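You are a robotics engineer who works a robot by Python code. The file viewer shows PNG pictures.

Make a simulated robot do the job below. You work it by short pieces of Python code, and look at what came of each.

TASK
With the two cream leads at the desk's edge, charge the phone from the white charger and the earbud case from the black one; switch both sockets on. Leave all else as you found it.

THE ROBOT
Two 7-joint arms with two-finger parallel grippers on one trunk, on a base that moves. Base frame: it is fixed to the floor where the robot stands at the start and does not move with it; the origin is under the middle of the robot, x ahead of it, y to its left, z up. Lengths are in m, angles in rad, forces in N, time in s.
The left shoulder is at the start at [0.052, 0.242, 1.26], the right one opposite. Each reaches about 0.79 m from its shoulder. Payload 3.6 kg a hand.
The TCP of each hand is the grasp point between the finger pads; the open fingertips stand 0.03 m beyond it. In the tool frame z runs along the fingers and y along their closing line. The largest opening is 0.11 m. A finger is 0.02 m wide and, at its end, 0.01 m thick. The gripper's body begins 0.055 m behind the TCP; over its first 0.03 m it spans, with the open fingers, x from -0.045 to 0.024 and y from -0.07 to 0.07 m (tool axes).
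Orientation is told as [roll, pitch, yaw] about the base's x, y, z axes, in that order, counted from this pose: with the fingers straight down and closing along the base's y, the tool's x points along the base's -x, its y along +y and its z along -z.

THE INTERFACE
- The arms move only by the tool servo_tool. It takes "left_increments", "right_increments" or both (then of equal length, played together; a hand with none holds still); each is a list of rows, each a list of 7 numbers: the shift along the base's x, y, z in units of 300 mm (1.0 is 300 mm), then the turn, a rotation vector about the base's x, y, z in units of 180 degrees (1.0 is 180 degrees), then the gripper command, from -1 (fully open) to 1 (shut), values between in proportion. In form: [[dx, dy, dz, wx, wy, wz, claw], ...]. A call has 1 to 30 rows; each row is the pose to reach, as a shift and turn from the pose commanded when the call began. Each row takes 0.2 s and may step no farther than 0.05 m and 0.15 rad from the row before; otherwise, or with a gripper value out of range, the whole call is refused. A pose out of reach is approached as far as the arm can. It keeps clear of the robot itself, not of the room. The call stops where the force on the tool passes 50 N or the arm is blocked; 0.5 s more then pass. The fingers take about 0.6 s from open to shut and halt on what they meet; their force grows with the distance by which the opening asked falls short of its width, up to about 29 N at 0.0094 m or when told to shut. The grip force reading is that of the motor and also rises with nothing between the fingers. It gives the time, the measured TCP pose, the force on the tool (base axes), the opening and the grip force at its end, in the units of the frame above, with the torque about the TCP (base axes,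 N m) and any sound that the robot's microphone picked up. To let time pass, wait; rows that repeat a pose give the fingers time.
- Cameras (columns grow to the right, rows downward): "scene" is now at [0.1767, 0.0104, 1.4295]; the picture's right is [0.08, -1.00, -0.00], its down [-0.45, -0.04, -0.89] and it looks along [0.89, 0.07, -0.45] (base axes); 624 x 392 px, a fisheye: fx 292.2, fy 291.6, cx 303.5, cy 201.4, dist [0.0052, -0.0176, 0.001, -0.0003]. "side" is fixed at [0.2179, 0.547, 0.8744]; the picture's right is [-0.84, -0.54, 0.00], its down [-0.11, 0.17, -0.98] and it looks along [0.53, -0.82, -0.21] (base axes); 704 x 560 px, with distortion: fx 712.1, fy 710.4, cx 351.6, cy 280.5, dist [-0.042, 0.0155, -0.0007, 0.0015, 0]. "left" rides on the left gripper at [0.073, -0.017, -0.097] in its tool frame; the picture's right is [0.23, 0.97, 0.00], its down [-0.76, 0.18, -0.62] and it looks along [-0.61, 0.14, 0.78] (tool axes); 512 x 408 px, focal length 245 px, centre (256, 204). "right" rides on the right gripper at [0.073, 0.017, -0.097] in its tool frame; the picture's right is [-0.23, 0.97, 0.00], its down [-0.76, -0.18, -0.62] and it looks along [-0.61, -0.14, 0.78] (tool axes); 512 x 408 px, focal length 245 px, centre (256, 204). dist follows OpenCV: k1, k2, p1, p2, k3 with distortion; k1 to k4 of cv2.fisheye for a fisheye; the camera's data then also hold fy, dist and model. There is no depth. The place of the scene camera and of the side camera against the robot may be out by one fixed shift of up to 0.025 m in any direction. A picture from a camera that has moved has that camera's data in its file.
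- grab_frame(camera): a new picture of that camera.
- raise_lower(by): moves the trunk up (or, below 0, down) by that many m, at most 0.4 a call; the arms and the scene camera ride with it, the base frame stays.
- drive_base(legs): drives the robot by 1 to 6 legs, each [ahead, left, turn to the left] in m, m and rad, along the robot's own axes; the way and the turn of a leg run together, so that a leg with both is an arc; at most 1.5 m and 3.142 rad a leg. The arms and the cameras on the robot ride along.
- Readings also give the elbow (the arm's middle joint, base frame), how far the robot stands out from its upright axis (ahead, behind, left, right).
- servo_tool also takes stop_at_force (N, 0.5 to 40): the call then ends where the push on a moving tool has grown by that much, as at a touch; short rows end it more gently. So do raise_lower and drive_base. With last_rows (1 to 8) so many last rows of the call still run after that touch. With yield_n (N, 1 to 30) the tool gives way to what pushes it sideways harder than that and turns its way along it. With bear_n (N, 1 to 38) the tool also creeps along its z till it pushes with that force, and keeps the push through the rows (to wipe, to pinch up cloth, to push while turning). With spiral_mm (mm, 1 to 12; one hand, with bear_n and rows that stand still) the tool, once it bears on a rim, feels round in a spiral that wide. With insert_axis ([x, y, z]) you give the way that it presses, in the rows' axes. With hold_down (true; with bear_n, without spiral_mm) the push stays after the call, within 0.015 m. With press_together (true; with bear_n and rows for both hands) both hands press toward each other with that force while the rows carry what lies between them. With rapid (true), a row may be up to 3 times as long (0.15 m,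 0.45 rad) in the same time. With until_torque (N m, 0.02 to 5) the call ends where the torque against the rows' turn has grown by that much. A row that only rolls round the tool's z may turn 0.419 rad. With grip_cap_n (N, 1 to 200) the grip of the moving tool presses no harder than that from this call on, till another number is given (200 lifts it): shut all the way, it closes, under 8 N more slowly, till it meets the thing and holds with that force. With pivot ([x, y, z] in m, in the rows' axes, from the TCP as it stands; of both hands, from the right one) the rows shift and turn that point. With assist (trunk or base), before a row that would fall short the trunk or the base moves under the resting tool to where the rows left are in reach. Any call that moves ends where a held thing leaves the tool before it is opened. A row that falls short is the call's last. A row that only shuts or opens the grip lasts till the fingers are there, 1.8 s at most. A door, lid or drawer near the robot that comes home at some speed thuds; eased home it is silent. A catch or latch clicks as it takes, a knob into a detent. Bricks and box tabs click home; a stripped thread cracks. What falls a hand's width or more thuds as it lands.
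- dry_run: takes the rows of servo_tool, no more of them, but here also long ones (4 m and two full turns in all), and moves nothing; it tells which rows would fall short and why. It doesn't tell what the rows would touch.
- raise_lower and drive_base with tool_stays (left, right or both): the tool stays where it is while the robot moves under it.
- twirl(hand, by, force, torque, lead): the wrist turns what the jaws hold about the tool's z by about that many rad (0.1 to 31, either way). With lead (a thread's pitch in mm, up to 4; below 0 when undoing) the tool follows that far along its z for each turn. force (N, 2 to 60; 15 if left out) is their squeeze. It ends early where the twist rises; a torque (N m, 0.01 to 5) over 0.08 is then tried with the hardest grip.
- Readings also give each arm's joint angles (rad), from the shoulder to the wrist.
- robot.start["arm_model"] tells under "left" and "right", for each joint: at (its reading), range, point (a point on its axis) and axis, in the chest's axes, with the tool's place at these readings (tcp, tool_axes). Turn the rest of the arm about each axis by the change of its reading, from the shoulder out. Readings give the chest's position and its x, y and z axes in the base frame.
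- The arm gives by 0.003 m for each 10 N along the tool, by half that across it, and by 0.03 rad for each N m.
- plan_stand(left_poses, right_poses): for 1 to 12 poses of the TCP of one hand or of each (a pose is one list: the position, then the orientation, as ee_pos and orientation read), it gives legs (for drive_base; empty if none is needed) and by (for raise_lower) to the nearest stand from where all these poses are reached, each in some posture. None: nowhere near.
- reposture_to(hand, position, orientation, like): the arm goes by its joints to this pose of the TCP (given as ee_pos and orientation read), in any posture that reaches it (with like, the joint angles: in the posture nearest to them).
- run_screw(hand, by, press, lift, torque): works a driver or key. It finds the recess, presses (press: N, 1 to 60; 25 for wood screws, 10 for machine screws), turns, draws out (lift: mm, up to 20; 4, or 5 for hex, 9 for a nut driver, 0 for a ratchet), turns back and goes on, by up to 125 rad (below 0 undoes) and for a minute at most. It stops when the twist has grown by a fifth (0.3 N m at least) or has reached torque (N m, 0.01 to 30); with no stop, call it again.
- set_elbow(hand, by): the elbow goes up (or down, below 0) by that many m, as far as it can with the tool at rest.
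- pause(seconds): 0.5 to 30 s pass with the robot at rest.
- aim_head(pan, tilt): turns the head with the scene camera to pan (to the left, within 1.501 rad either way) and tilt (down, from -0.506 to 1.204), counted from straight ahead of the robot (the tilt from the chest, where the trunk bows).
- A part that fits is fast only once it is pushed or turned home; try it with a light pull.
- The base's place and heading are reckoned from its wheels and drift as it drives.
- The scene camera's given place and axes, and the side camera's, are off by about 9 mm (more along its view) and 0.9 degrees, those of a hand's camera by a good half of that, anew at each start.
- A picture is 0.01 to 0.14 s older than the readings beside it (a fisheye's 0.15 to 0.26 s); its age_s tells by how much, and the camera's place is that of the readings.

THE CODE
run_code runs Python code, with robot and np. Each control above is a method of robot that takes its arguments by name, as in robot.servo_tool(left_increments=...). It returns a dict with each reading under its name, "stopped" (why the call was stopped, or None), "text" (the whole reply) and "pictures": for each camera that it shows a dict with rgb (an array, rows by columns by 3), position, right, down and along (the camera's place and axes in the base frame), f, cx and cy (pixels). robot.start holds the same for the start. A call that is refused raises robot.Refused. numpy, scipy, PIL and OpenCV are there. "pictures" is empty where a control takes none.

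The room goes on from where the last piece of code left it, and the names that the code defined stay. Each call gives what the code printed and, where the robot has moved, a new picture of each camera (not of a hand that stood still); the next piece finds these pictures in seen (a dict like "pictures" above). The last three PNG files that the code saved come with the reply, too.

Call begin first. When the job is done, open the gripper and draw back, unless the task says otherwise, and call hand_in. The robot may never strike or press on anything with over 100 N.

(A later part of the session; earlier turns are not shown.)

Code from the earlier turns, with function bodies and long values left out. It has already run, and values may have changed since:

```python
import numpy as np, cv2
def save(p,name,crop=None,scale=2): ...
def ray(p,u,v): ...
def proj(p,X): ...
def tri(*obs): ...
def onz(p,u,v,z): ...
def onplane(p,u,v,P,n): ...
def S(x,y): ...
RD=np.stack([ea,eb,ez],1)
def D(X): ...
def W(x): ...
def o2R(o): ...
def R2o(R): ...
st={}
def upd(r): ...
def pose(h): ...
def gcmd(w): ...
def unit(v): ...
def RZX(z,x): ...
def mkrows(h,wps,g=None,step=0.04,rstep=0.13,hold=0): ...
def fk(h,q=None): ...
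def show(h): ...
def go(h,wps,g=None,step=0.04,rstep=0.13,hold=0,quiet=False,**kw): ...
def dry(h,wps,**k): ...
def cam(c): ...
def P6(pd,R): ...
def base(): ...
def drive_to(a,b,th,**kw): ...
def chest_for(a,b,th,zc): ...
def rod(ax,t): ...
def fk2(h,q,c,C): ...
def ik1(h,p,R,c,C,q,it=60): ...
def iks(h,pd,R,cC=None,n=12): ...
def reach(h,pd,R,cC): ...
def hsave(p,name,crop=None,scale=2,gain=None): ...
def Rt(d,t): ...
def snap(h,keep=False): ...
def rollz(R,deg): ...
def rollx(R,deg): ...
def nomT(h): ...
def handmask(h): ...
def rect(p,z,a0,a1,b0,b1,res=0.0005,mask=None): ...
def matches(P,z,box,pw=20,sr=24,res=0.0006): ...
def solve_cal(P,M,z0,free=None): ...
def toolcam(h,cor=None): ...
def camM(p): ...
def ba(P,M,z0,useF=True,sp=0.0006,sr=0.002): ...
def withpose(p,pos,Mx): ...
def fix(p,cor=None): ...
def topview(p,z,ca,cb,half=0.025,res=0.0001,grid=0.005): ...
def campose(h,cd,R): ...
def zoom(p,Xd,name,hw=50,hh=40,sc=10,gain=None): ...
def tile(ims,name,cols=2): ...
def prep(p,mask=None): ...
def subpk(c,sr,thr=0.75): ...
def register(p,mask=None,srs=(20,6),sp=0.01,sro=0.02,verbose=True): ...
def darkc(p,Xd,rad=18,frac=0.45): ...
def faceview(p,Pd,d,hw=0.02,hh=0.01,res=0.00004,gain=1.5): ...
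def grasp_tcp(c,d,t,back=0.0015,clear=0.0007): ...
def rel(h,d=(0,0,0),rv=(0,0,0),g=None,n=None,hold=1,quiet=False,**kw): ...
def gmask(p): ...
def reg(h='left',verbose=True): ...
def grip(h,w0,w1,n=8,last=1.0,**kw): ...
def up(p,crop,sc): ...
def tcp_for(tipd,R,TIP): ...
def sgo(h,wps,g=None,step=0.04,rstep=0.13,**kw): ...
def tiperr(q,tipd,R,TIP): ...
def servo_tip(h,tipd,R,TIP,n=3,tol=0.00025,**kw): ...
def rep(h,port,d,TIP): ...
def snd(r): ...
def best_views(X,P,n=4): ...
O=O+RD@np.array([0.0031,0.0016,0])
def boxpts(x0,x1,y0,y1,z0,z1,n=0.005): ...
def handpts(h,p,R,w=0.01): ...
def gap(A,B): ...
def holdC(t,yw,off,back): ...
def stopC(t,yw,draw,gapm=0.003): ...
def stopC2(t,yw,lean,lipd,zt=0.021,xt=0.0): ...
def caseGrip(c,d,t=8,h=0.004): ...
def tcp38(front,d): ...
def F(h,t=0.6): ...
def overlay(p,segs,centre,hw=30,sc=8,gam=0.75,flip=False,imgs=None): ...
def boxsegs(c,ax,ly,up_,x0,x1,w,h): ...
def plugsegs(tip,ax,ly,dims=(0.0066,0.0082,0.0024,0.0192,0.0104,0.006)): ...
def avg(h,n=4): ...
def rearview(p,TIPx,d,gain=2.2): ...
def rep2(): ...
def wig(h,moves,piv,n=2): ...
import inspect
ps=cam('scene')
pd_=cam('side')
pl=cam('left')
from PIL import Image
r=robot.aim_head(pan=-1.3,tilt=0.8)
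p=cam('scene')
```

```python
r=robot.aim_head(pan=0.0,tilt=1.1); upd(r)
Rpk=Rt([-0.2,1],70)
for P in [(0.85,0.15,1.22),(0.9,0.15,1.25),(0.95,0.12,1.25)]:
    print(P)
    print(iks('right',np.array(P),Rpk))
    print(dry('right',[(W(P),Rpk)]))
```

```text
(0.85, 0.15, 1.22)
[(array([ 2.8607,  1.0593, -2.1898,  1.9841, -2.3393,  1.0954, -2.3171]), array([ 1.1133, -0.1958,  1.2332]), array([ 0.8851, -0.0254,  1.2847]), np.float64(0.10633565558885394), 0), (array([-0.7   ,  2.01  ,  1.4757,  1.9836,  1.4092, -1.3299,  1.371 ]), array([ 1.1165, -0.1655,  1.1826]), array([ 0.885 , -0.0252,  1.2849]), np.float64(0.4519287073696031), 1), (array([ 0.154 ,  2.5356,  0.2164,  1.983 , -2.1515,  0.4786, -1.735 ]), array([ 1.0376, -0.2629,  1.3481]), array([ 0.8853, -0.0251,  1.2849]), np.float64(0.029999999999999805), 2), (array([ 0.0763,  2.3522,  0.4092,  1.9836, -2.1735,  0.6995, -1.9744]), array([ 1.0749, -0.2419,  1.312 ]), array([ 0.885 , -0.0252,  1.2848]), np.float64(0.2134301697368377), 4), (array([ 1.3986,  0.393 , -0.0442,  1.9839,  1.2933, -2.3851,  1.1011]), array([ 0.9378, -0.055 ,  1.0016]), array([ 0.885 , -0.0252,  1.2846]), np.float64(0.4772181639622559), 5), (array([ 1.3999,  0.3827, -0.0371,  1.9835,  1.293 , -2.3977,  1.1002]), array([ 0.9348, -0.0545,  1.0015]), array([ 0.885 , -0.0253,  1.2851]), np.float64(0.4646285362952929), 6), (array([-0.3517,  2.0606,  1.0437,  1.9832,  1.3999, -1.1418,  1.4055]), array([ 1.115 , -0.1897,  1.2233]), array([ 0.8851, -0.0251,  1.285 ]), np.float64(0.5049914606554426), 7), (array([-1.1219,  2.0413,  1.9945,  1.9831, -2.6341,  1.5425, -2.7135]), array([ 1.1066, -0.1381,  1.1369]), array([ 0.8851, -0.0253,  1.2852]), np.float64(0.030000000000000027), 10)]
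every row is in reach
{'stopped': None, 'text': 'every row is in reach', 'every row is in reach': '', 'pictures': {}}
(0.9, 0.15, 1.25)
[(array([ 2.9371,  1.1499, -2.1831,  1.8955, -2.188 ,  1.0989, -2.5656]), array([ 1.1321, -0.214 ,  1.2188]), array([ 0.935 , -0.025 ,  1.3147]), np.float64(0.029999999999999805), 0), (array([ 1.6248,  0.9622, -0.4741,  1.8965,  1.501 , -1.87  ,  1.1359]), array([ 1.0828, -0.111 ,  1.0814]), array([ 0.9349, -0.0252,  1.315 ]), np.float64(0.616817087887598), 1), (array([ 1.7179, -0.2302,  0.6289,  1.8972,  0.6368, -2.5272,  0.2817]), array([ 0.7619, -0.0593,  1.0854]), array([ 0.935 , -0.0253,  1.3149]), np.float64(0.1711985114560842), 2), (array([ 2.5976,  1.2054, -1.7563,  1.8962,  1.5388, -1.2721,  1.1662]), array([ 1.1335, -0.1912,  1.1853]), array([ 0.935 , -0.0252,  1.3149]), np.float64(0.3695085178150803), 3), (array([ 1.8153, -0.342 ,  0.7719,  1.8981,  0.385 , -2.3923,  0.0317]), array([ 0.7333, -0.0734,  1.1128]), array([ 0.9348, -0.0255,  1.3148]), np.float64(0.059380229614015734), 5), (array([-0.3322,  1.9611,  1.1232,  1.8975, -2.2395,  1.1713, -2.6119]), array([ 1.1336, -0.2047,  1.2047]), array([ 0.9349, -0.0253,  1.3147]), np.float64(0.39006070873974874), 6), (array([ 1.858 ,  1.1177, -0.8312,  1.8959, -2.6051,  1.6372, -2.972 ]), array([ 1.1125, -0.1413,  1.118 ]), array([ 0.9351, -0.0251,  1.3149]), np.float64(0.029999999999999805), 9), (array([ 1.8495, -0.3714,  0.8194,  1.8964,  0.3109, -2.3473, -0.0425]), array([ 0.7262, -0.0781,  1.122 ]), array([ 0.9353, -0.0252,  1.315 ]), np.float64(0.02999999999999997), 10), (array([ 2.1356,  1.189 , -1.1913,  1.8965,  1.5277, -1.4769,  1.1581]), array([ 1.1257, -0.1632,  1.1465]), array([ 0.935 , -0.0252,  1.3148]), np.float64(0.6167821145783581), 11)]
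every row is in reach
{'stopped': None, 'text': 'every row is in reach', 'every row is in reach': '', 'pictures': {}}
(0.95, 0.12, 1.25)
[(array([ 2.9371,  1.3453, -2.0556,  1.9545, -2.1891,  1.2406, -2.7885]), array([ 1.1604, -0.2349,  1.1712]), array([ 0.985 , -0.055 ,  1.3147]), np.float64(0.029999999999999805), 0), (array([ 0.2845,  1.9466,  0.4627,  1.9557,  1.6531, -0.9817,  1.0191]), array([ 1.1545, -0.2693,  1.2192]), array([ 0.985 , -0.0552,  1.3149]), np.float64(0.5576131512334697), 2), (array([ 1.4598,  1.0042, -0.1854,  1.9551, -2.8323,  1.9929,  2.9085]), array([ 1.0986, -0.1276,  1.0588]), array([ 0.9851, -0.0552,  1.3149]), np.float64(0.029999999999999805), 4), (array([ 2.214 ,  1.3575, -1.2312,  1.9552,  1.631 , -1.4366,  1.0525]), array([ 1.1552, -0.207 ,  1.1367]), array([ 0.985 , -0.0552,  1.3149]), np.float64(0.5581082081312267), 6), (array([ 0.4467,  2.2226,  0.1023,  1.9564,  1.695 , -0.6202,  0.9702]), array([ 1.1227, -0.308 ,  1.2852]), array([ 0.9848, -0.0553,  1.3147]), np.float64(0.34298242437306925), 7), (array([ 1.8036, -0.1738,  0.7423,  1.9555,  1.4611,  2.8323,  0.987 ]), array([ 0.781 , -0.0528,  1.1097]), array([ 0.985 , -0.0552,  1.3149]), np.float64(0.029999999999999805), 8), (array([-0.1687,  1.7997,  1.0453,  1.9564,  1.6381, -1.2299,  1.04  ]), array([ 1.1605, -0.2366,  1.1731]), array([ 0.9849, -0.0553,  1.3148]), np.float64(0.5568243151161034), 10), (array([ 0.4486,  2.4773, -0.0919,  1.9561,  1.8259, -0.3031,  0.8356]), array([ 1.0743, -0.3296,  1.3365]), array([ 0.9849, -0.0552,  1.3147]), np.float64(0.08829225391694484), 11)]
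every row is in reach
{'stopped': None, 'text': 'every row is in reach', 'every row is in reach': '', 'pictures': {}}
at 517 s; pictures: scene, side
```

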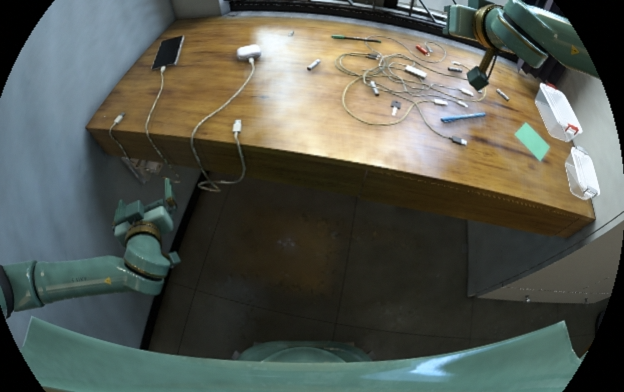

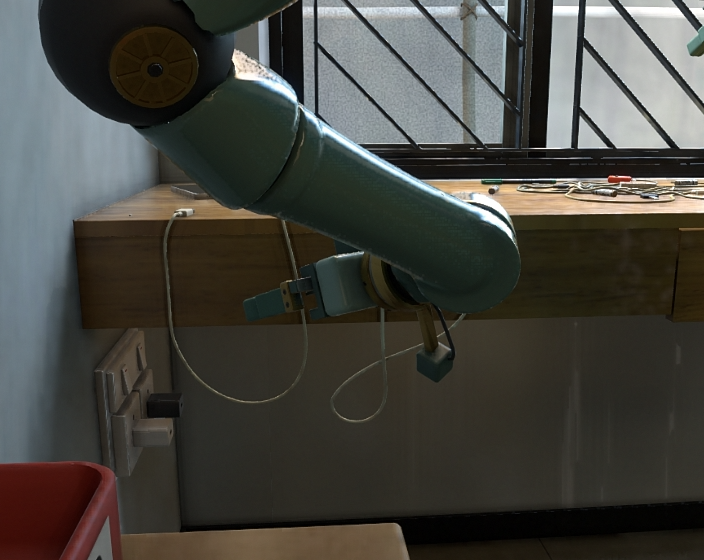

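```python
Ppk=np.array([0.9,0.15,1.25])
r=sgo('right',[(W(Ppk),Rpk)])
try:
    r=robot.reposture_to(hand='right',position=list(W(Ppk)),orientation=list(R2o(Rpk)),like=[1.9,1.1,-0.9,1.9,1.52,-1.6,1.15]); upd(r); print(r['stopped'])
except robot.Refused as e: print('refused',e)
show('right'); show('left'); base()
```

```text
right D [0.9031 0.1514 1.2503] z [-0.1855  0.9213 -0.3417] x [ 0.0621 -0.3361 -0.9398] w 0.0 gf 22.4 F [-0.3989  0.3014 -0.5   ] elbow [ 1.1356 -0.1996  1.1947] wrist [ 0.9382 -0.0245  1.3167] q [2.698, 1.196, -1.888, 1.887, -2.269, 1.215, -2.649]
refused it found no way there; nothing moved
right D [0.9031 0.1514 1.2503] z [-0.1855  0.9213 -0.3417] x [ 0.0621 -0.3361 -0.9398] w 0.0 gf 22.4 F [-0.3989  0.3014 -0.5   ] elbow [ 1.1356 -0.1996  1.1947] wrist [ 0.9382 -0.0245  1.3167] q [2.698, 1.196, -1.888, 1.887, -2.269, 1.215, -2.649]
left D [ 0.2494 -0.1314  0.7018] z [-0.565   0.751  -0.3418] x [ 0.2043 -0.274  -0.9398] w 0.1099 gf 0.1 F [-0.5993  0.2022  1.5   ] elbow [ 0.1556 -0.4269  0.9092] wrist [ 0.3565 -0.2743  0.7665] q [0.609, 0.97, -1.389, 1.991, -0.108, -1.777, 2.545]
base D [ 0.6658 -0.5021] head [-0.2091  0.9779] th -0.713 out [0.624, 0.308, 0.551, 0.592] chest [ 0.6488 -0.4202  1.098 ]
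at 519 s; pictures: scene, right, side
```

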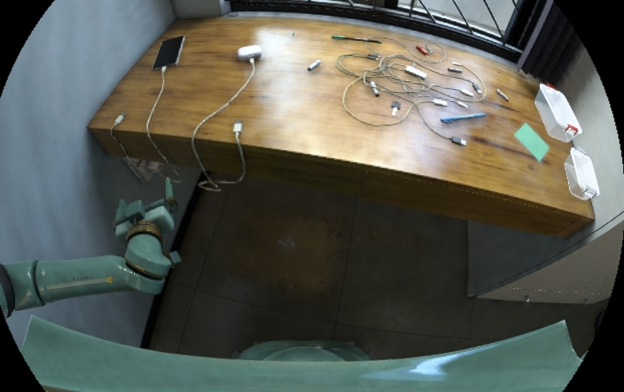

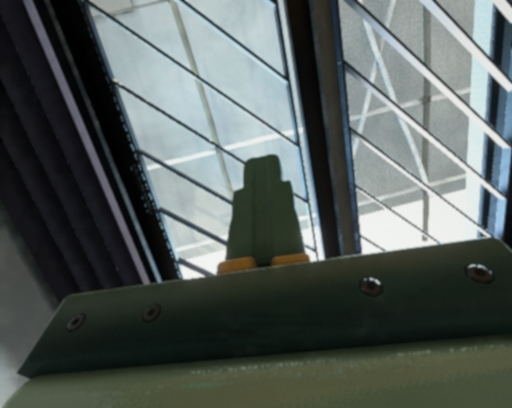

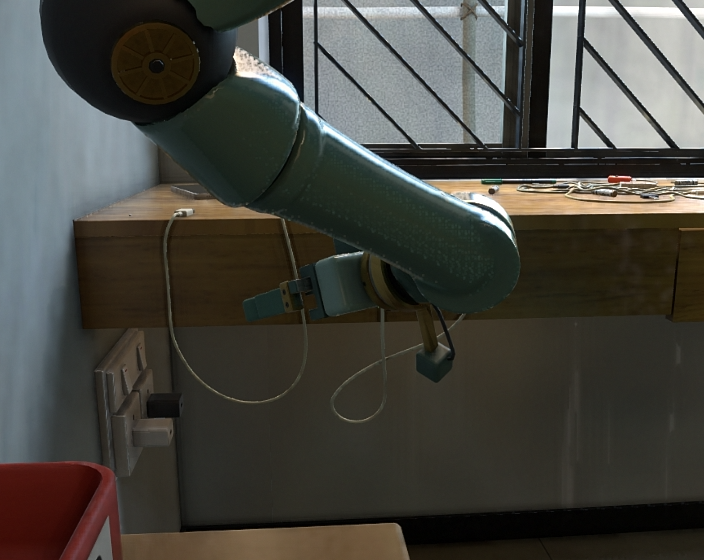

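```python
r=robot.set_elbow(hand='left',by=-0.06); upd(r); print(r['stopped']); show('left')
r=robot.raise_lower(by=-0.10); upd(r); print(r['stopped']); show('left'); show('right'); base()
```

```text
None
left D [ 0.2494 -0.131   0.7016] z [-0.5656  0.7501 -0.3427] x [ 0.2046 -0.2749 -0.9394] w 0.1099 gf 0.1 F [ 0.0603  0.0798 -0.8   ] elbow [ 0.2108 -0.5077  0.8549] wrist [ 0.3566 -0.2739  0.7659] q [0.084, 0.771, -0.691, 2.004, -0.419, -1.412, 2.072]
None
left D [ 0.2489 -0.1314  0.6023] z [-0.5649  0.7506 -0.3427] x [ 0.204  -0.2754 -0.9394] w 0.1099 gf 0.1 F [ 0.5975 -0.7022  0.6   ] elbow [ 0.3931 -0.5586  0.7122] wrist [ 0.3575 -0.2746  0.6665] q [-0.204, 0.129, -0.04, 2.1, -0.749, -0.691, 1.3]
right D [0.8992 0.15   1.1526] z [-0.1833  0.9221 -0.3408] x [ 0.0693 -0.3337 -0.9401] w 0.0 gf 22.3 F [ 0.5195 -0.1419 -0.4   ] elbow [ 1.1343 -0.1438  1.0399] wrist [ 0.9351 -0.0264  1.216 ] q [2.346, 1.274, -1.199, 2.026, -2.436, 1.555, -2.831]
base D [ 0.6658 -0.5021] head [-0.2091  0.9779] th -0.713 out [0.623, 0.308, 0.402, 0.602] chest [ 0.6397 -0.3753  0.994 ]
at 522 s; pictures: scene, right, left, side
```

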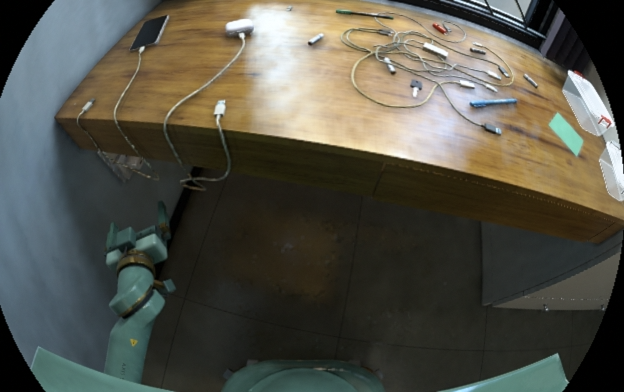

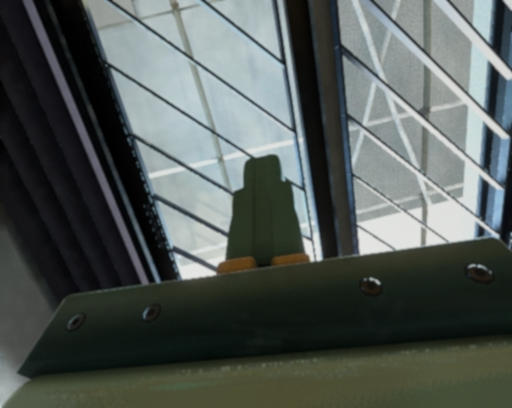

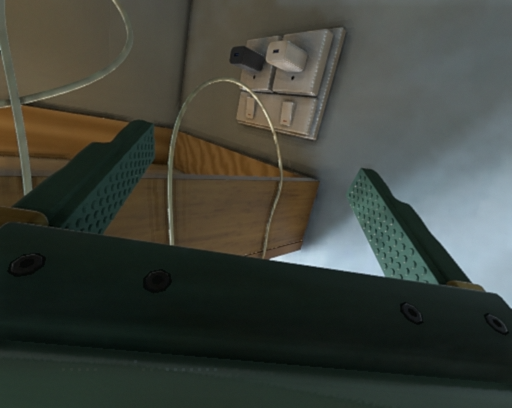

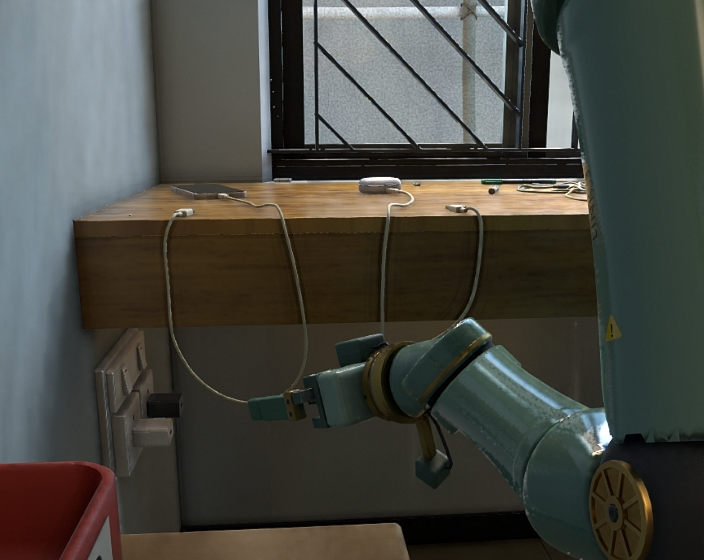

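```python
V=[]
p=snap('left'); V.append(p)
print(type(p), p.keys())
print(D(p['position']))
hsave(p,'l.png',crop=(210,10,370,160),scale=7,gain=1.6)
```

```text
<class 'dict'> dict_keys(['position', 'right', 'down', 'along', 'f', 'cx', 'cy', 'age_s', 'rgb', 'tp', 'tR', 'hand'])
[ 0.3341 -0.2137  0.5679]
at 522 s; pictures: l.png
```

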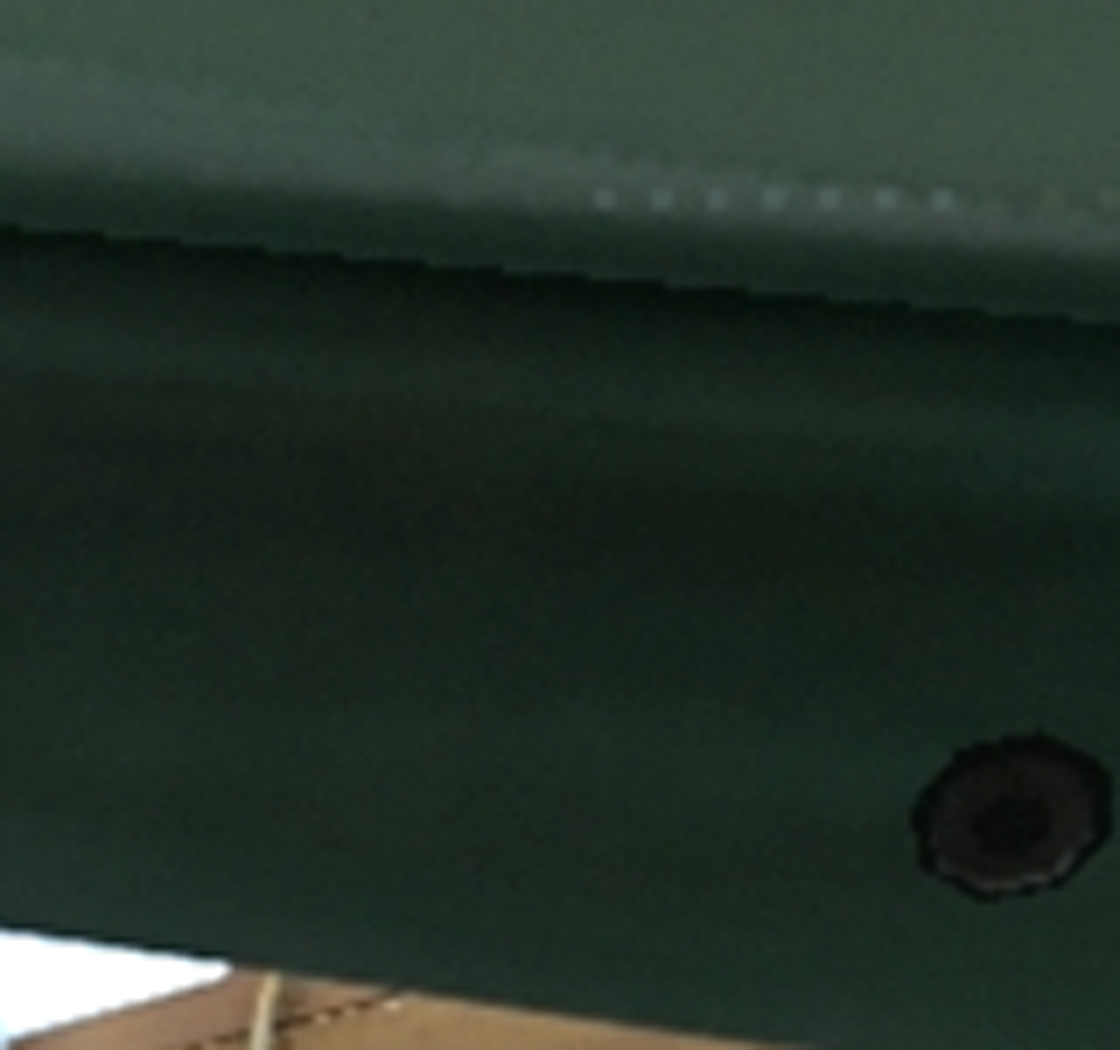

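```python
hsave(p,'l.png',crop=(512-370,408-160,512-210,408-10),scale=7,gain=1.6)
```

```text
at 522 s; pictures: l.png
```

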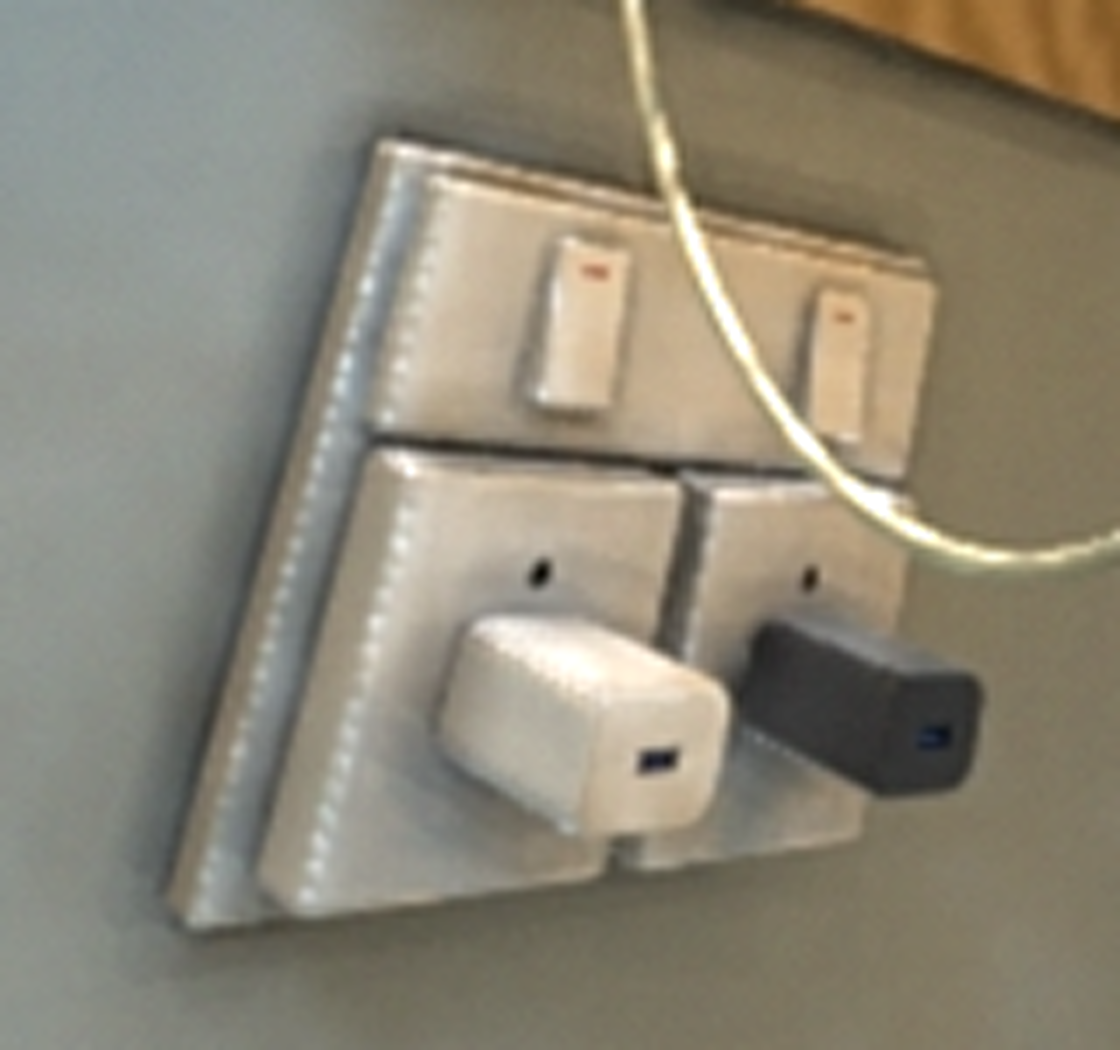

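```python
r=robot.raise_lower(by=-0.10); upd(r); print(r['stopped']); show('left'); show('right'); base(); print(st['trunk travel left (down, up)'], st['chest axes'])
p=snap('left'); V.append(p); hsave(p,'l.png')
```

```text
None
left D [ 0.2496 -0.1321  0.5018] z [-0.5654  0.7519 -0.3389] x [ 0.2034 -0.2711 -0.9408] w 0.1099 gf 0.1 F [-0.2217 -0.4592 -0.2   ] elbow [ 0.4054 -0.5522  0.639 ] wrist [ 0.3578 -0.2743  0.5668] q [-0.218, 0.079, -0.002, 2.175, -0.904, -0.583, 1.379]
right D [0.8997 0.1502 1.0516] z [-0.1834  0.9221 -0.3408] x [ 0.0686 -0.3338 -0.9401] w 0.0 gf 23.3 F [ 0.1188 -0.3404 -0.5   ] elbow [ 1.1336 -0.1018  0.9207] wrist [ 0.9349 -0.0256  1.1164] q [2.25, 1.316, -0.81, 2.154, -2.478, 1.761, -2.922]
base D [ 0.6658 -0.5021] head [-0.2091  0.9779] th -0.713 out [0.622, 0.308, 0.402, 0.611] chest [ 0.6294 -0.3258  0.8948]
[-0.008, 0.755] [[0.6528, -0.5641, -0.5056], [0.6539, 0.7566, 0.0001], [0.3825, -0.3306, 0.8628]]
at 524 s; pictures: scene, right, left, side, l.png
```

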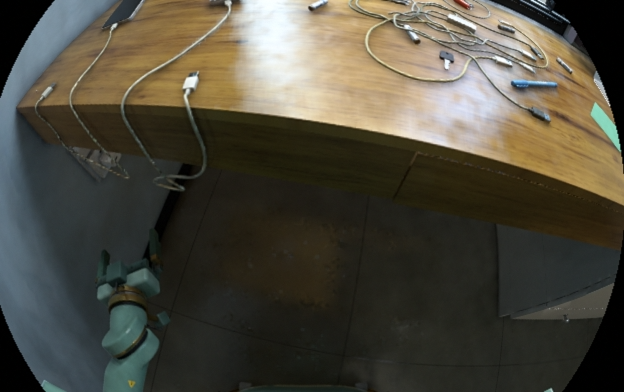

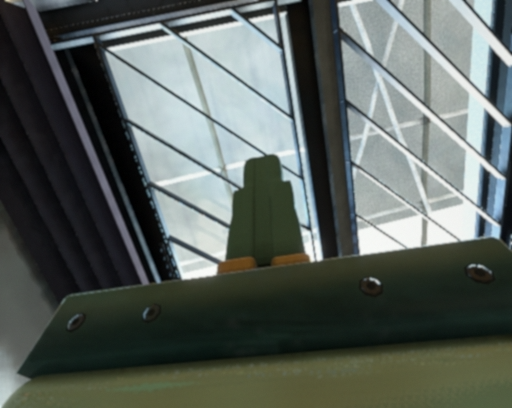

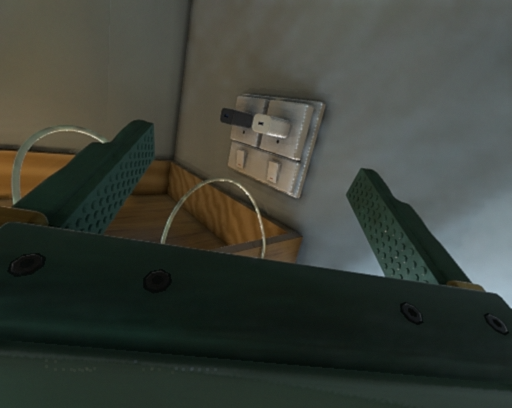

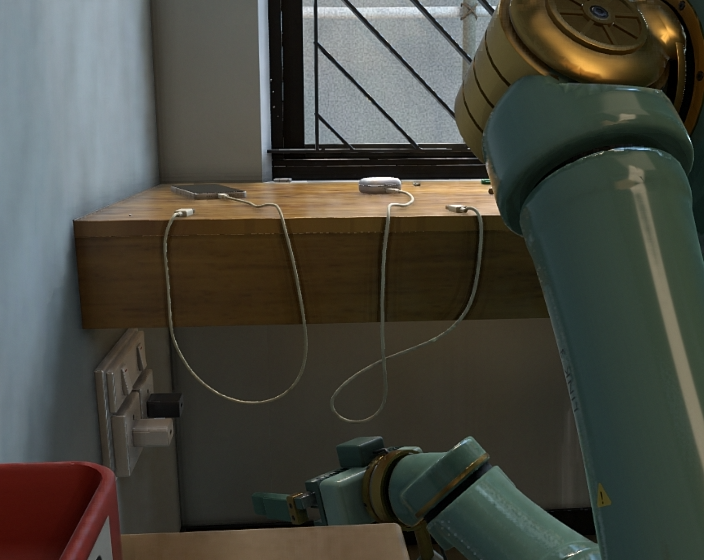

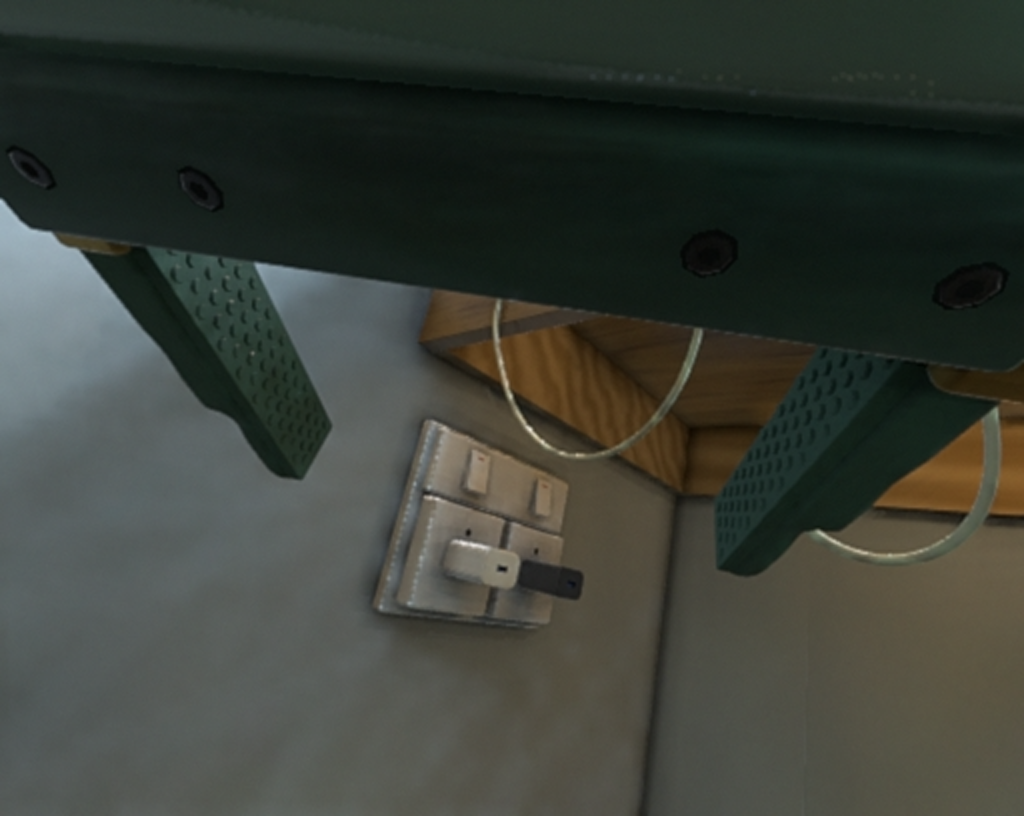

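```python
import cv2
def rawzoom(p,u0,v0,hw,hh,sc=10,gain=1.6,grid=5,flip=True):
    # crop about raw pixel (u0,v0); labels are raw pixel coordinates
    u0=int(round(u0));v0=int(round(v0))
    im=np.pad(p['rgb'],((200,200),(200,200),(0,0)))[200+v0-hh:200+v0+hh+1,200+u0-hw:200+u0+hw+1].astype(float)
    im=np.clip(im*gain,0,255).astype(np.uint8)
    im=cv2.resize(im,None,fx=sc,fy=sc,interpolation=cv2.INTER_CUBIC)
    if flip: im=np.ascontiguousarray(im[::-1,::-1])
    H,Wd=im.shape[:2]
    for u in range(u0-hw,u0+hw+1):
        if u%grid==0:
            x=(u-(u0-hw)+0.5)*sc; x=Wd-x if flip else x
            cv2.line(im,(int(x),0),(int(x),8),(255,255,0),1)
            if u%(2*grid)==0: cv2.putText(im,str(u),(int(x)-12,20),0,0.4,(255,255,0),1)
    for v in range(v0-hh,v0+hh+1):
        if v%grid==0:
            y=(v-(v0-hh)+0.5)*sc; y=H-y if flip else y
            cv2.line(im,(0,int(y)),(8,int(y)),(255,255,0),1)
            if v%(2*grid)==0: cv2.putText(im,str(v),(10,int(y)+4),0,0.4,(255,255,0),1)
    return im
# port pixels read from the enlarged views
w1=(511-(142+658/7-0.5),407-(248+760/7-0.5)); k1=(511-(142+934/7-0.5),407-(248+737/7-0.5))
w2=(511-(502/2-0.5),407-(568/2-0.5)); k2=(511-(572/2-0.5),407-(585/2-0.5))
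print(w1,k1,w2,k2)
for o in [(w1,w2),(k1,k2)]:
    res=tri((V[0],*o[0]),(V[1],*o[1])); print(res, D(res[0]) if isinstance(res,tuple) else D(res))
```

```text
(275.5, 50.928571428571445) (236.07142857142856, 54.21428571428572) (260.5, 123.5) (225.5, 115.0)
(array([ 0.8755, -0.0553,  0.4649]), [0.0003544132712369201, 0.00035441327123693643]) [0.0667 0.0801 0.4649]
(array([ 0.9369, -0.1326,  0.464 ]), [0.00011390561086986947, 0.0001139056108698997]) [0.0643 0.1788 0.464 ]
at 524 s; pictures: none, as the robot has not moved
```

```python
Rin=RZX([-1,0,0],[0,0,-1])
for stand in [(0.66,-0.36,-0.92),(0.62,-0.36,-0.92)]:
    cC=chest_for(*stand,0.89)
    print('stand',stand)
    for P in [(0.10,0.08,0.465),(0.10,0.179,0.465),(0.17,0.179,0.45)]:
        sol=iks('left',np.array(P),Rin,cC,n=16)
        sol=sorted(sol,key=lambda s:s[1][2])
        print(P)
        for s in sol[:5]: print('   q',np.round(s[0],2),'elb',np.round(s[1],3),'wr',np.round(s[2],3),'m',round(float(s[3]),2))
```

```text
stand (0.66, -0.36, -0.92)
(0.1, 0.08, 0.465)
   q [ 0.52 -0.14  0.69  1.28 -1.66 -1.14  2.24] elb [ 0.444 -0.139  0.575] wr [0.29  0.08  0.465] m 0.26
   q [ 0.61 -0.24  0.89  1.28 -1.93 -0.99  2.28] elb [ 0.468 -0.115  0.584] wr [0.29  0.08  0.465] m 0.17
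   q [ 0.64 -0.26  0.95  1.28  0.62  0.95 -1.35] elb [ 0.474 -0.108  0.587] wr [0.29  0.08  0.465] m 0.14
   q [ 0.4   0.53 -0.35  1.28 -0.24 -2.11  2.73] elb [ 0.268 -0.171  0.608] wr [0.29  0.08  0.465] m 0.27
   q [ 0.92 -0.36  1.45  1.28 -2.76 -0.76  2.64] elb [ 0.5   -0.044  0.621] wr [0.29  0.08  0.465] m 0.04
(0.1, 0.179, 0.465)
   q [ 0.76  0.11  0.32  0.81 -1.28 -1.5   2.42] elb [ 0.374 -0.062  0.602] wr [0.29  0.179 0.465] m 0.51
   q [ 0.79  0.05  0.48  0.81 -1.48 -1.41  2.4 ] elb [ 0.388 -0.056  0.603] wr [0.29  0.179 0.465] m 0.45
   q [ 0.75  0.19  0.13  0.81 -1.05 -1.61  2.46] elb [ 0.355 -0.067  0.603] wr [0.29  0.179 0.465] m 0.54
   q [ 0.74  0.22  0.06  0.81 -0.96 -1.65  2.48] elb [ 0.348 -0.068  0.605] wr [0.29  0.179 0.465] m 0.52
   q [ 0.82  0.    0.61  0.81 -1.64 -1.34  2.4 ] elb [ 0.399 -0.05   0.606] wr [0.29  0.179 0.465] m 0.41
(0.17, 0.179, 0.45)
   q [ 0.81 -0.13  0.63  0.81 -1.71 -1.46  2.49] elb [ 0.442 -0.052  0.605] wr [0.36  0.179 0.45 ] m 0.27
   q [ 0.84 -0.17  0.74  0.81  0.49  1.41 -1.44] elb [ 0.45  -0.046  0.609] wr [0.36  0.179 0.45 ] m 0.23
   q [ 0.86  0.39 -0.83  0.81  0.11 -2.26  2.97] elb [ 0.317 -0.048  0.625] wr [0.36  0.179 0.45 ] m 0.03
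   q [ 0.97 -0.26  1.16  0.81  0.09  1.27 -1.25] elb [ 0.471 -0.021  0.628] wr [0.36  0.179 0.45 ] m 0.14
   q [ 1.09 -0.29  1.49  0.81 -2.71 -1.23  2.73] elb [0.478 0.001 0.645] wr [0.36  0.179 0.45 ] m 0.11
stand (0.62, -0.36, -0.92)
(0.1, 0.08, 0.465)
   q [ 0.45 -0.17  0.54  1.34 -1.53 -1.29  2.25] elb [ 0.414 -0.158  0.573] wr [0.29  0.08  0.465] m 0.24
   q [ 0.34  0.18  0.05  1.34 -0.86 -1.78  2.41] elb [ 0.321 -0.186  0.574] wr [0.29  0.08  0.465] m 0.58
   q [ 0.34  0.21  0.    1.34 -0.79 -1.83  2.44] elb [ 0.312 -0.186  0.576] wr [0.29  0.08  0.465] m 0.56
   q [ 0.49 -0.23  0.66  1.34 -1.69 -1.19  2.26] elb [ 0.432 -0.146  0.578] wr [0.29  0.08  0.465] m 0.17
   q [ 0.59 -0.33  0.87  1.34 -1.96 -1.04  2.3 ] elb [ 0.457 -0.122  0.588] wr [0.29  0.08  0.465] m 0.07
(0.1, 0.179, 0.465)
   q [ 0.71  0.16  0.03  0.89 -0.93 -1.74  2.48] elb [ 0.328 -0.076  0.597] wr [0.29  0.179 0.465] m 0.52
   q [ 0.8  -0.1   0.64  0.89 -1.7  -1.37  2.4 ] elb [ 0.391 -0.055  0.603] wr [0.29  0.179 0.465] m 0.3
   q [ 0.75  0.35 -0.43  0.89 -0.36 -2.03  2.69] elb [ 0.282 -0.071  0.611] wr [0.29  0.179 0.465] m 0.31
   q [ 0.85  0.48 -0.83  0.89  1.68  2.23 -1.81] elb [ 0.252 -0.055  0.632] wr [0.29  0.179 0.465] m 0.63
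   q [ 1.09 -0.27  1.45  0.89 -0.16  1.12 -1.1 ] elb [0.432 0.002 0.645] wr [0.29  0.179 0.465] m 0.13
(0.17, 0.179, 0.45)
   q [ 0.72  0.07 -0.09  0.84 -0.83 -1.93  2.62] elb [ 0.358 -0.072  0.595] wr [0.36  0.179 0.45 ] m 0.38
   q [ 0.73  0.1  -0.16  0.84 -0.74 -1.98  2.65] elb [ 0.351 -0.071  0.596] wr [0.36  0.179 0.45 ] m 0.35
   q [ 0.74  0.14 -0.27  0.84 -0.59 -2.05  2.7 ] elb [ 0.34  -0.069  0.598] wr [0.36  0.179 0.45 ] m 0.3
   q [ 0.8  -0.21  0.61  0.84 -1.71 -1.53  2.52] elb [ 0.426 -0.056  0.606] wr [0.36  0.179 0.45 ] m 0.19
   q [ 0.81  0.28 -0.66  0.84 -0.07 -2.29  2.93] elb [ 0.307 -0.056  0.611] wr [0.36  0.179 0.45 ] m 0.08
at 524 s; pictures: none, as the robot has not moved
```

```python
R1=Rt([-0.75,0.66],90)
r=sgo('left',[(W([0.22,-0.08,0.45]),R1)],stop_at_force=8)
p=snap('left'); V.append(p)
R2=Rt([-0.85,0.53],90)
r=sgo('left',[(W([0.16,0.05,0.45]),R2)],stop_at_force=8)
p=snap('left'); V.append(p); hsave(p,'l.png')
```

```text
Traceback (most recent call last):
  File "code40", line 5, in sgo
    return go(h,wps,g,step,rstep,**kw)
  File "code6", line 52, in go
    if not quiet: show(h)
                  ~~~~^^^
  File "code6", line 44, in show
    p,R=pose(h);pts,_=fk(h)
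                      ~~^^^
  File "code6", line 33, in fk
    m=s['arm_model'][h]; q=st[h+'_joint angles'] if q is None else q
      ~^^^^^^^^^^^^^
TypeError: tuple indices must be integers or slices, not str
at 527 s; pictures: scene, left, side
```

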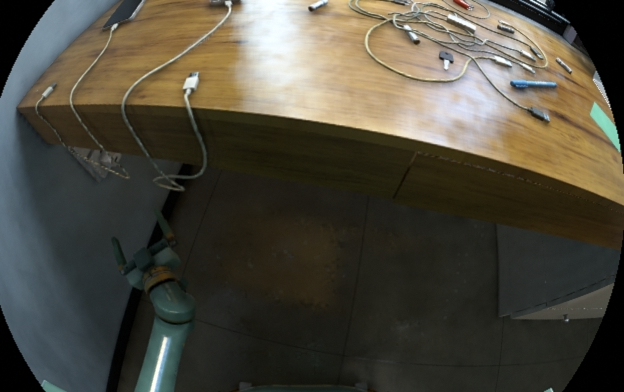

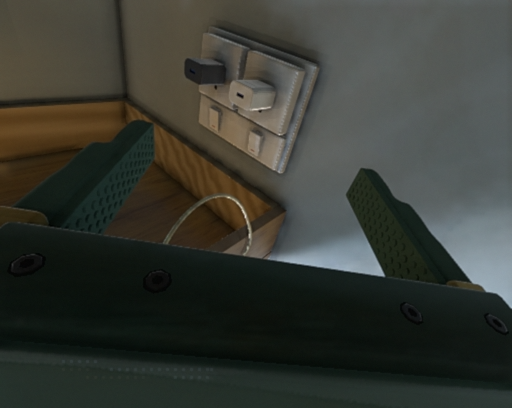

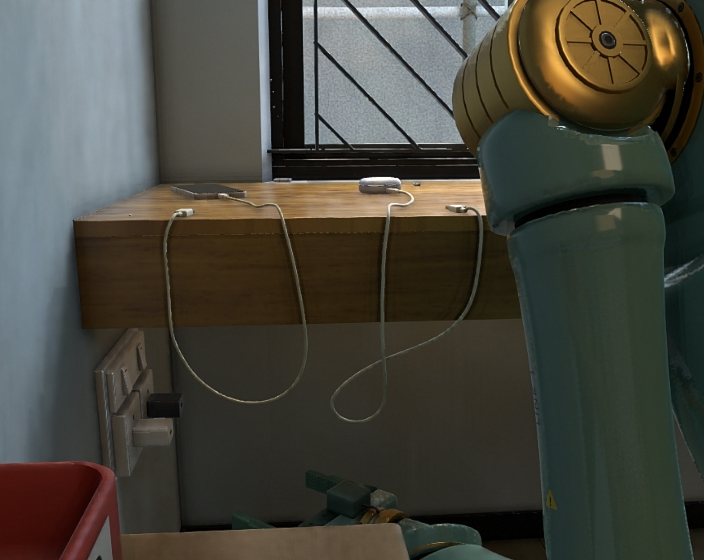

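```python
s=robot.start
import types,builtins
def names(co):
    out=set(co.co_names)
    for c in co.co_consts:
        if isinstance(c,types.CodeType): out|=names(c)
    return out
used={}
for n_,f_ in list(globals().items()):
    if isinstance(f_,types.FunctionType) and f_.__globals__ is globals():
        for x_ in names(f_.__code__):
            if x_ in globals() and not isinstance(globals()[x_],(types.FunctionType,types.ModuleType,type)):
                used.setdefault(x_,[]).append(n_)
for k_,v_ in used.items(): print(k_,v_[:6])
show('left'); print(st['stopped'])
pv=snap('left'); V.append(pv)
```

```text
sc ['S']
O ['D', 'W', 'rect', 'faceview']
RD ['D', 'W', 'RZX', 'show', 'base', 'register']
R0 ['o2R', 'R2o']
st ['upd', 'pose', 'fk', 'show', 'base', 'drive_to']
G ['mkrows', 'go', 'rel', 'grip', 'wig']
s ['fk', 'nomT']
robot ['go', 'dry', 'cam', 'drive_to', 'snap', 'rel']
AM ['fk2', 'ik1', 'iks', 'reach']
rng ['iks']
CAL ['snap']
OFFN ['fix']
eb ['rect']
ea ['rect']
ez ['rect', 'faceview']
COR ['solve_cal', 'toolcam', 'ba']
x ['solve_cal', 'ba', 'register']
NOM ['toolcam']
FING ['ba']
BOX ['prep', 'register']
ZD ['prep', 'register', 'grasp_tcp', 'holdC', 'stopC', 'caseGrip']
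RES ['prep', 'register']
PW ['prep', 'register']
REF ['register']
CAMT ['handpts']
rtC ['holdC', 'stopC', 'stopC2']
dC ['holdC', 'stopC', 'stopC2']
ccase ['stopC']
TL ['tcp38']
B3 ['rep2']
TIPC ['rep2']
CASE_T ['rep2']
left D [ 0.221  -0.0787  0.4499] z [-0.7484  0.6632 -0.003 ] x [-0.0003 -0.0048 -1.    ] w 0.1099 gf 0.2 F [-0.4415 -0.4184 -0.4   ] elbow [ 0.4109 -0.4566  0.5837] wrist [ 0.3617 -0.2047  0.4507] q [0.119, -0.003, -0.017, 1.595, -1.812, -0.867, 2.386]
None
at 527 s; pictures: none, as the robot has not moved
```

```python
Rv2=Rt([-0.85,0.53],90)
r=sgo('left',[(W([0.16,0.05,0.45]),Rv2)],stop_at_force=8); print(r['stopped'])
pv=snap('left'); V.append(pv); hsave(pv,'l.png')
```

```text
left D [0.1597 0.0485 0.4504] z [-0.8514  0.5245 -0.0001] x [ 0.0002  0.0001 -1.    ] w 0.1099 gf 0.1 F [-0.4397  0.0816  0.2   ] elbow [ 0.3911 -0.3003  0.5757] wrist [ 0.3218 -0.0513  0.4507] q [0.618, -0.056, 0.096, 1.138, -1.751, -0.937, 2.314]
None
at 533 s; pictures: scene, left, side, l.png
```

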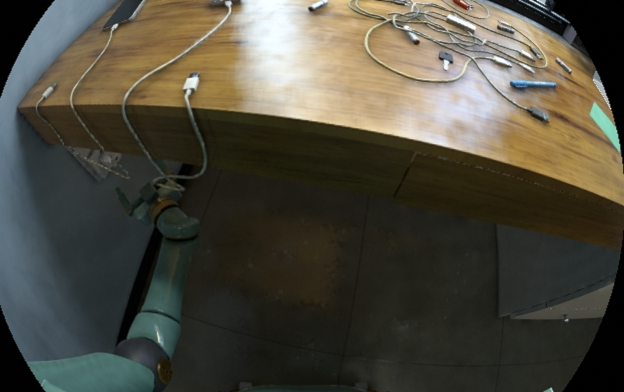

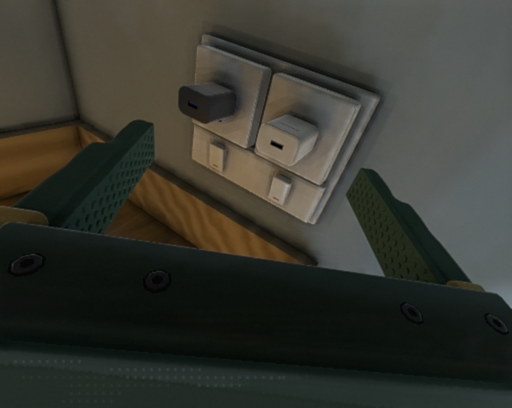

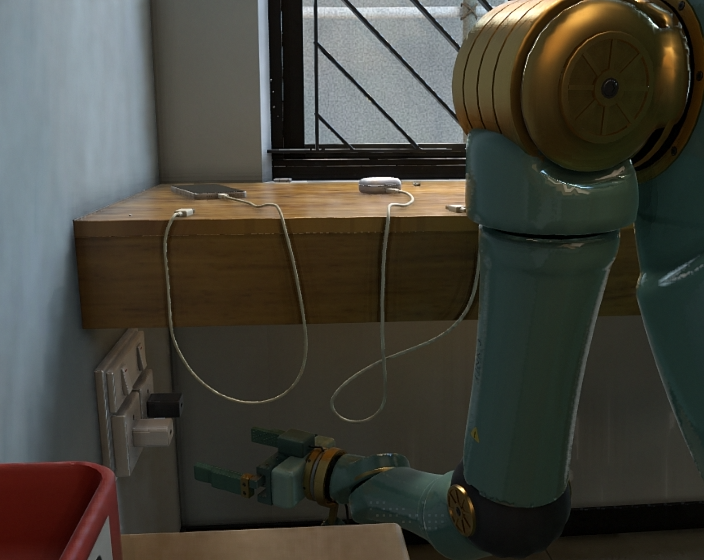

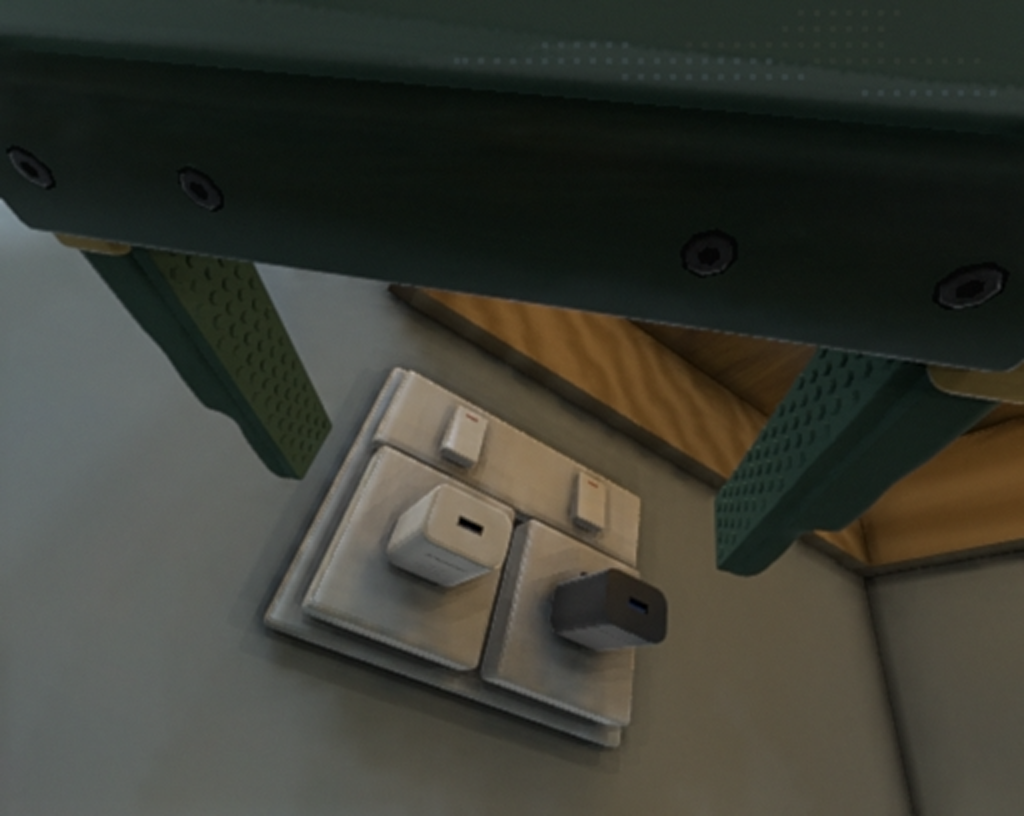

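```python
def avgsnap(h='left',n=8):
    ps_=[snap(h) for _ in range(n)]
    q=dict(ps_[-1]); q['rgb']=np.mean([z_['rgb'].astype(np.float32) for z_ in ps_],0)
    return q
def projD(p,Xd):
    Xb=Xd@RD.T+O if np.allclose(W([1,2,3]),np.array([1,2,3])@RD.T+O) else Xd@RD+O
    d=Xb-np.array(p['position']); z=d@np.array(p['along'])
    return np.stack([p['cx']+p['f']*(d@np.array(p['right']))/z, p['cy']+p['f']*(d@np.array(p['down']))/z],-1)
print(projD(V[0],np.array([0.0667,0.0801,0.4649])), proj(V[0],W([0.0667,0.0801,0.4649])))
def wallview(p,a0,b0,z0,hw=0.025,hh=0.025,res=1e-4,gain=2.0,grid=0.005,gam=1.0):
    bs=np.arange(-hw,hw,res)+res/2+b0; zs=z0-(np.arange(-hh,hh,res)+res/2)
    Bm,Zm=np.meshgrid(bs,zs); X=np.stack([np.full_like(Bm,a0),Bm,Zm],-1)
    uv=projD(p,X).astype(np.float32)
    im=cv2.remap(p['rgb'].astype(np.float32),uv[...,0],uv[...,1],cv2.INTER_CUBIC)
    im=np.clip(255*(np.clip(im*gain,0,255)/255)**gam,0,255).astype(np.uint8)
    if grid:
        for k in range(int(np.ceil((b0-hw)/grid)),int((b0+hw)/grid)+1):
            xx=int((k*grid-b0+hw)/res); cv2.line(im,(xx,0),(xx,8),(255,255,0),1)
            if k%2==0: cv2.putText(im,'%d'%round(k*grid*1000),(xx-10,20),0,0.4,(255,255,0),1)
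        for k in range(int(np.ceil((z0-hh)/grid)),int((z0+hh)/grid)+1):
            yy=int((z0+hh-k*grid)/res); cv2.line(im,(0,yy),(8,yy),(255,255,0),1)
            if k%2==0: cv2.putText(im,'%d'%round(k*grid*1000),(10,yy+4),0,0.4,(255,255,0),1)
    return im
V[-1]=avgsnap()
ims=[wallview(v_,0.066,0.080,0.465,res=1.4e-4) for v_ in V]+[wallview(v_,0.066,0.179,0.465,res=1.4e-4,gain=3.5) for v_ in V]
def mont(ims,cols,name):
    h_=max(i.shape[0] for i in ims);w_=max(i.shape[1] for i in ims);rows=-(-len(ims)//cols)
    M=np.zeros((rows*(h_+4),cols*(w_+4),3),np.uint8)
    for i,im in enumerate(ims): M[(i//cols)*(h_+4):(i//cols)*(h_+4)+im.shape[0],(i%cols)*(w_+4):(i%cols)*(w_+4)+im.shape[1]]=im
    Image.fromarray(M).save(name)
mont(ims,4,'m.png')
```

```text
[275.743   51.0001] [275.743   51.0001]
at 533 s; pictures: m.png
```

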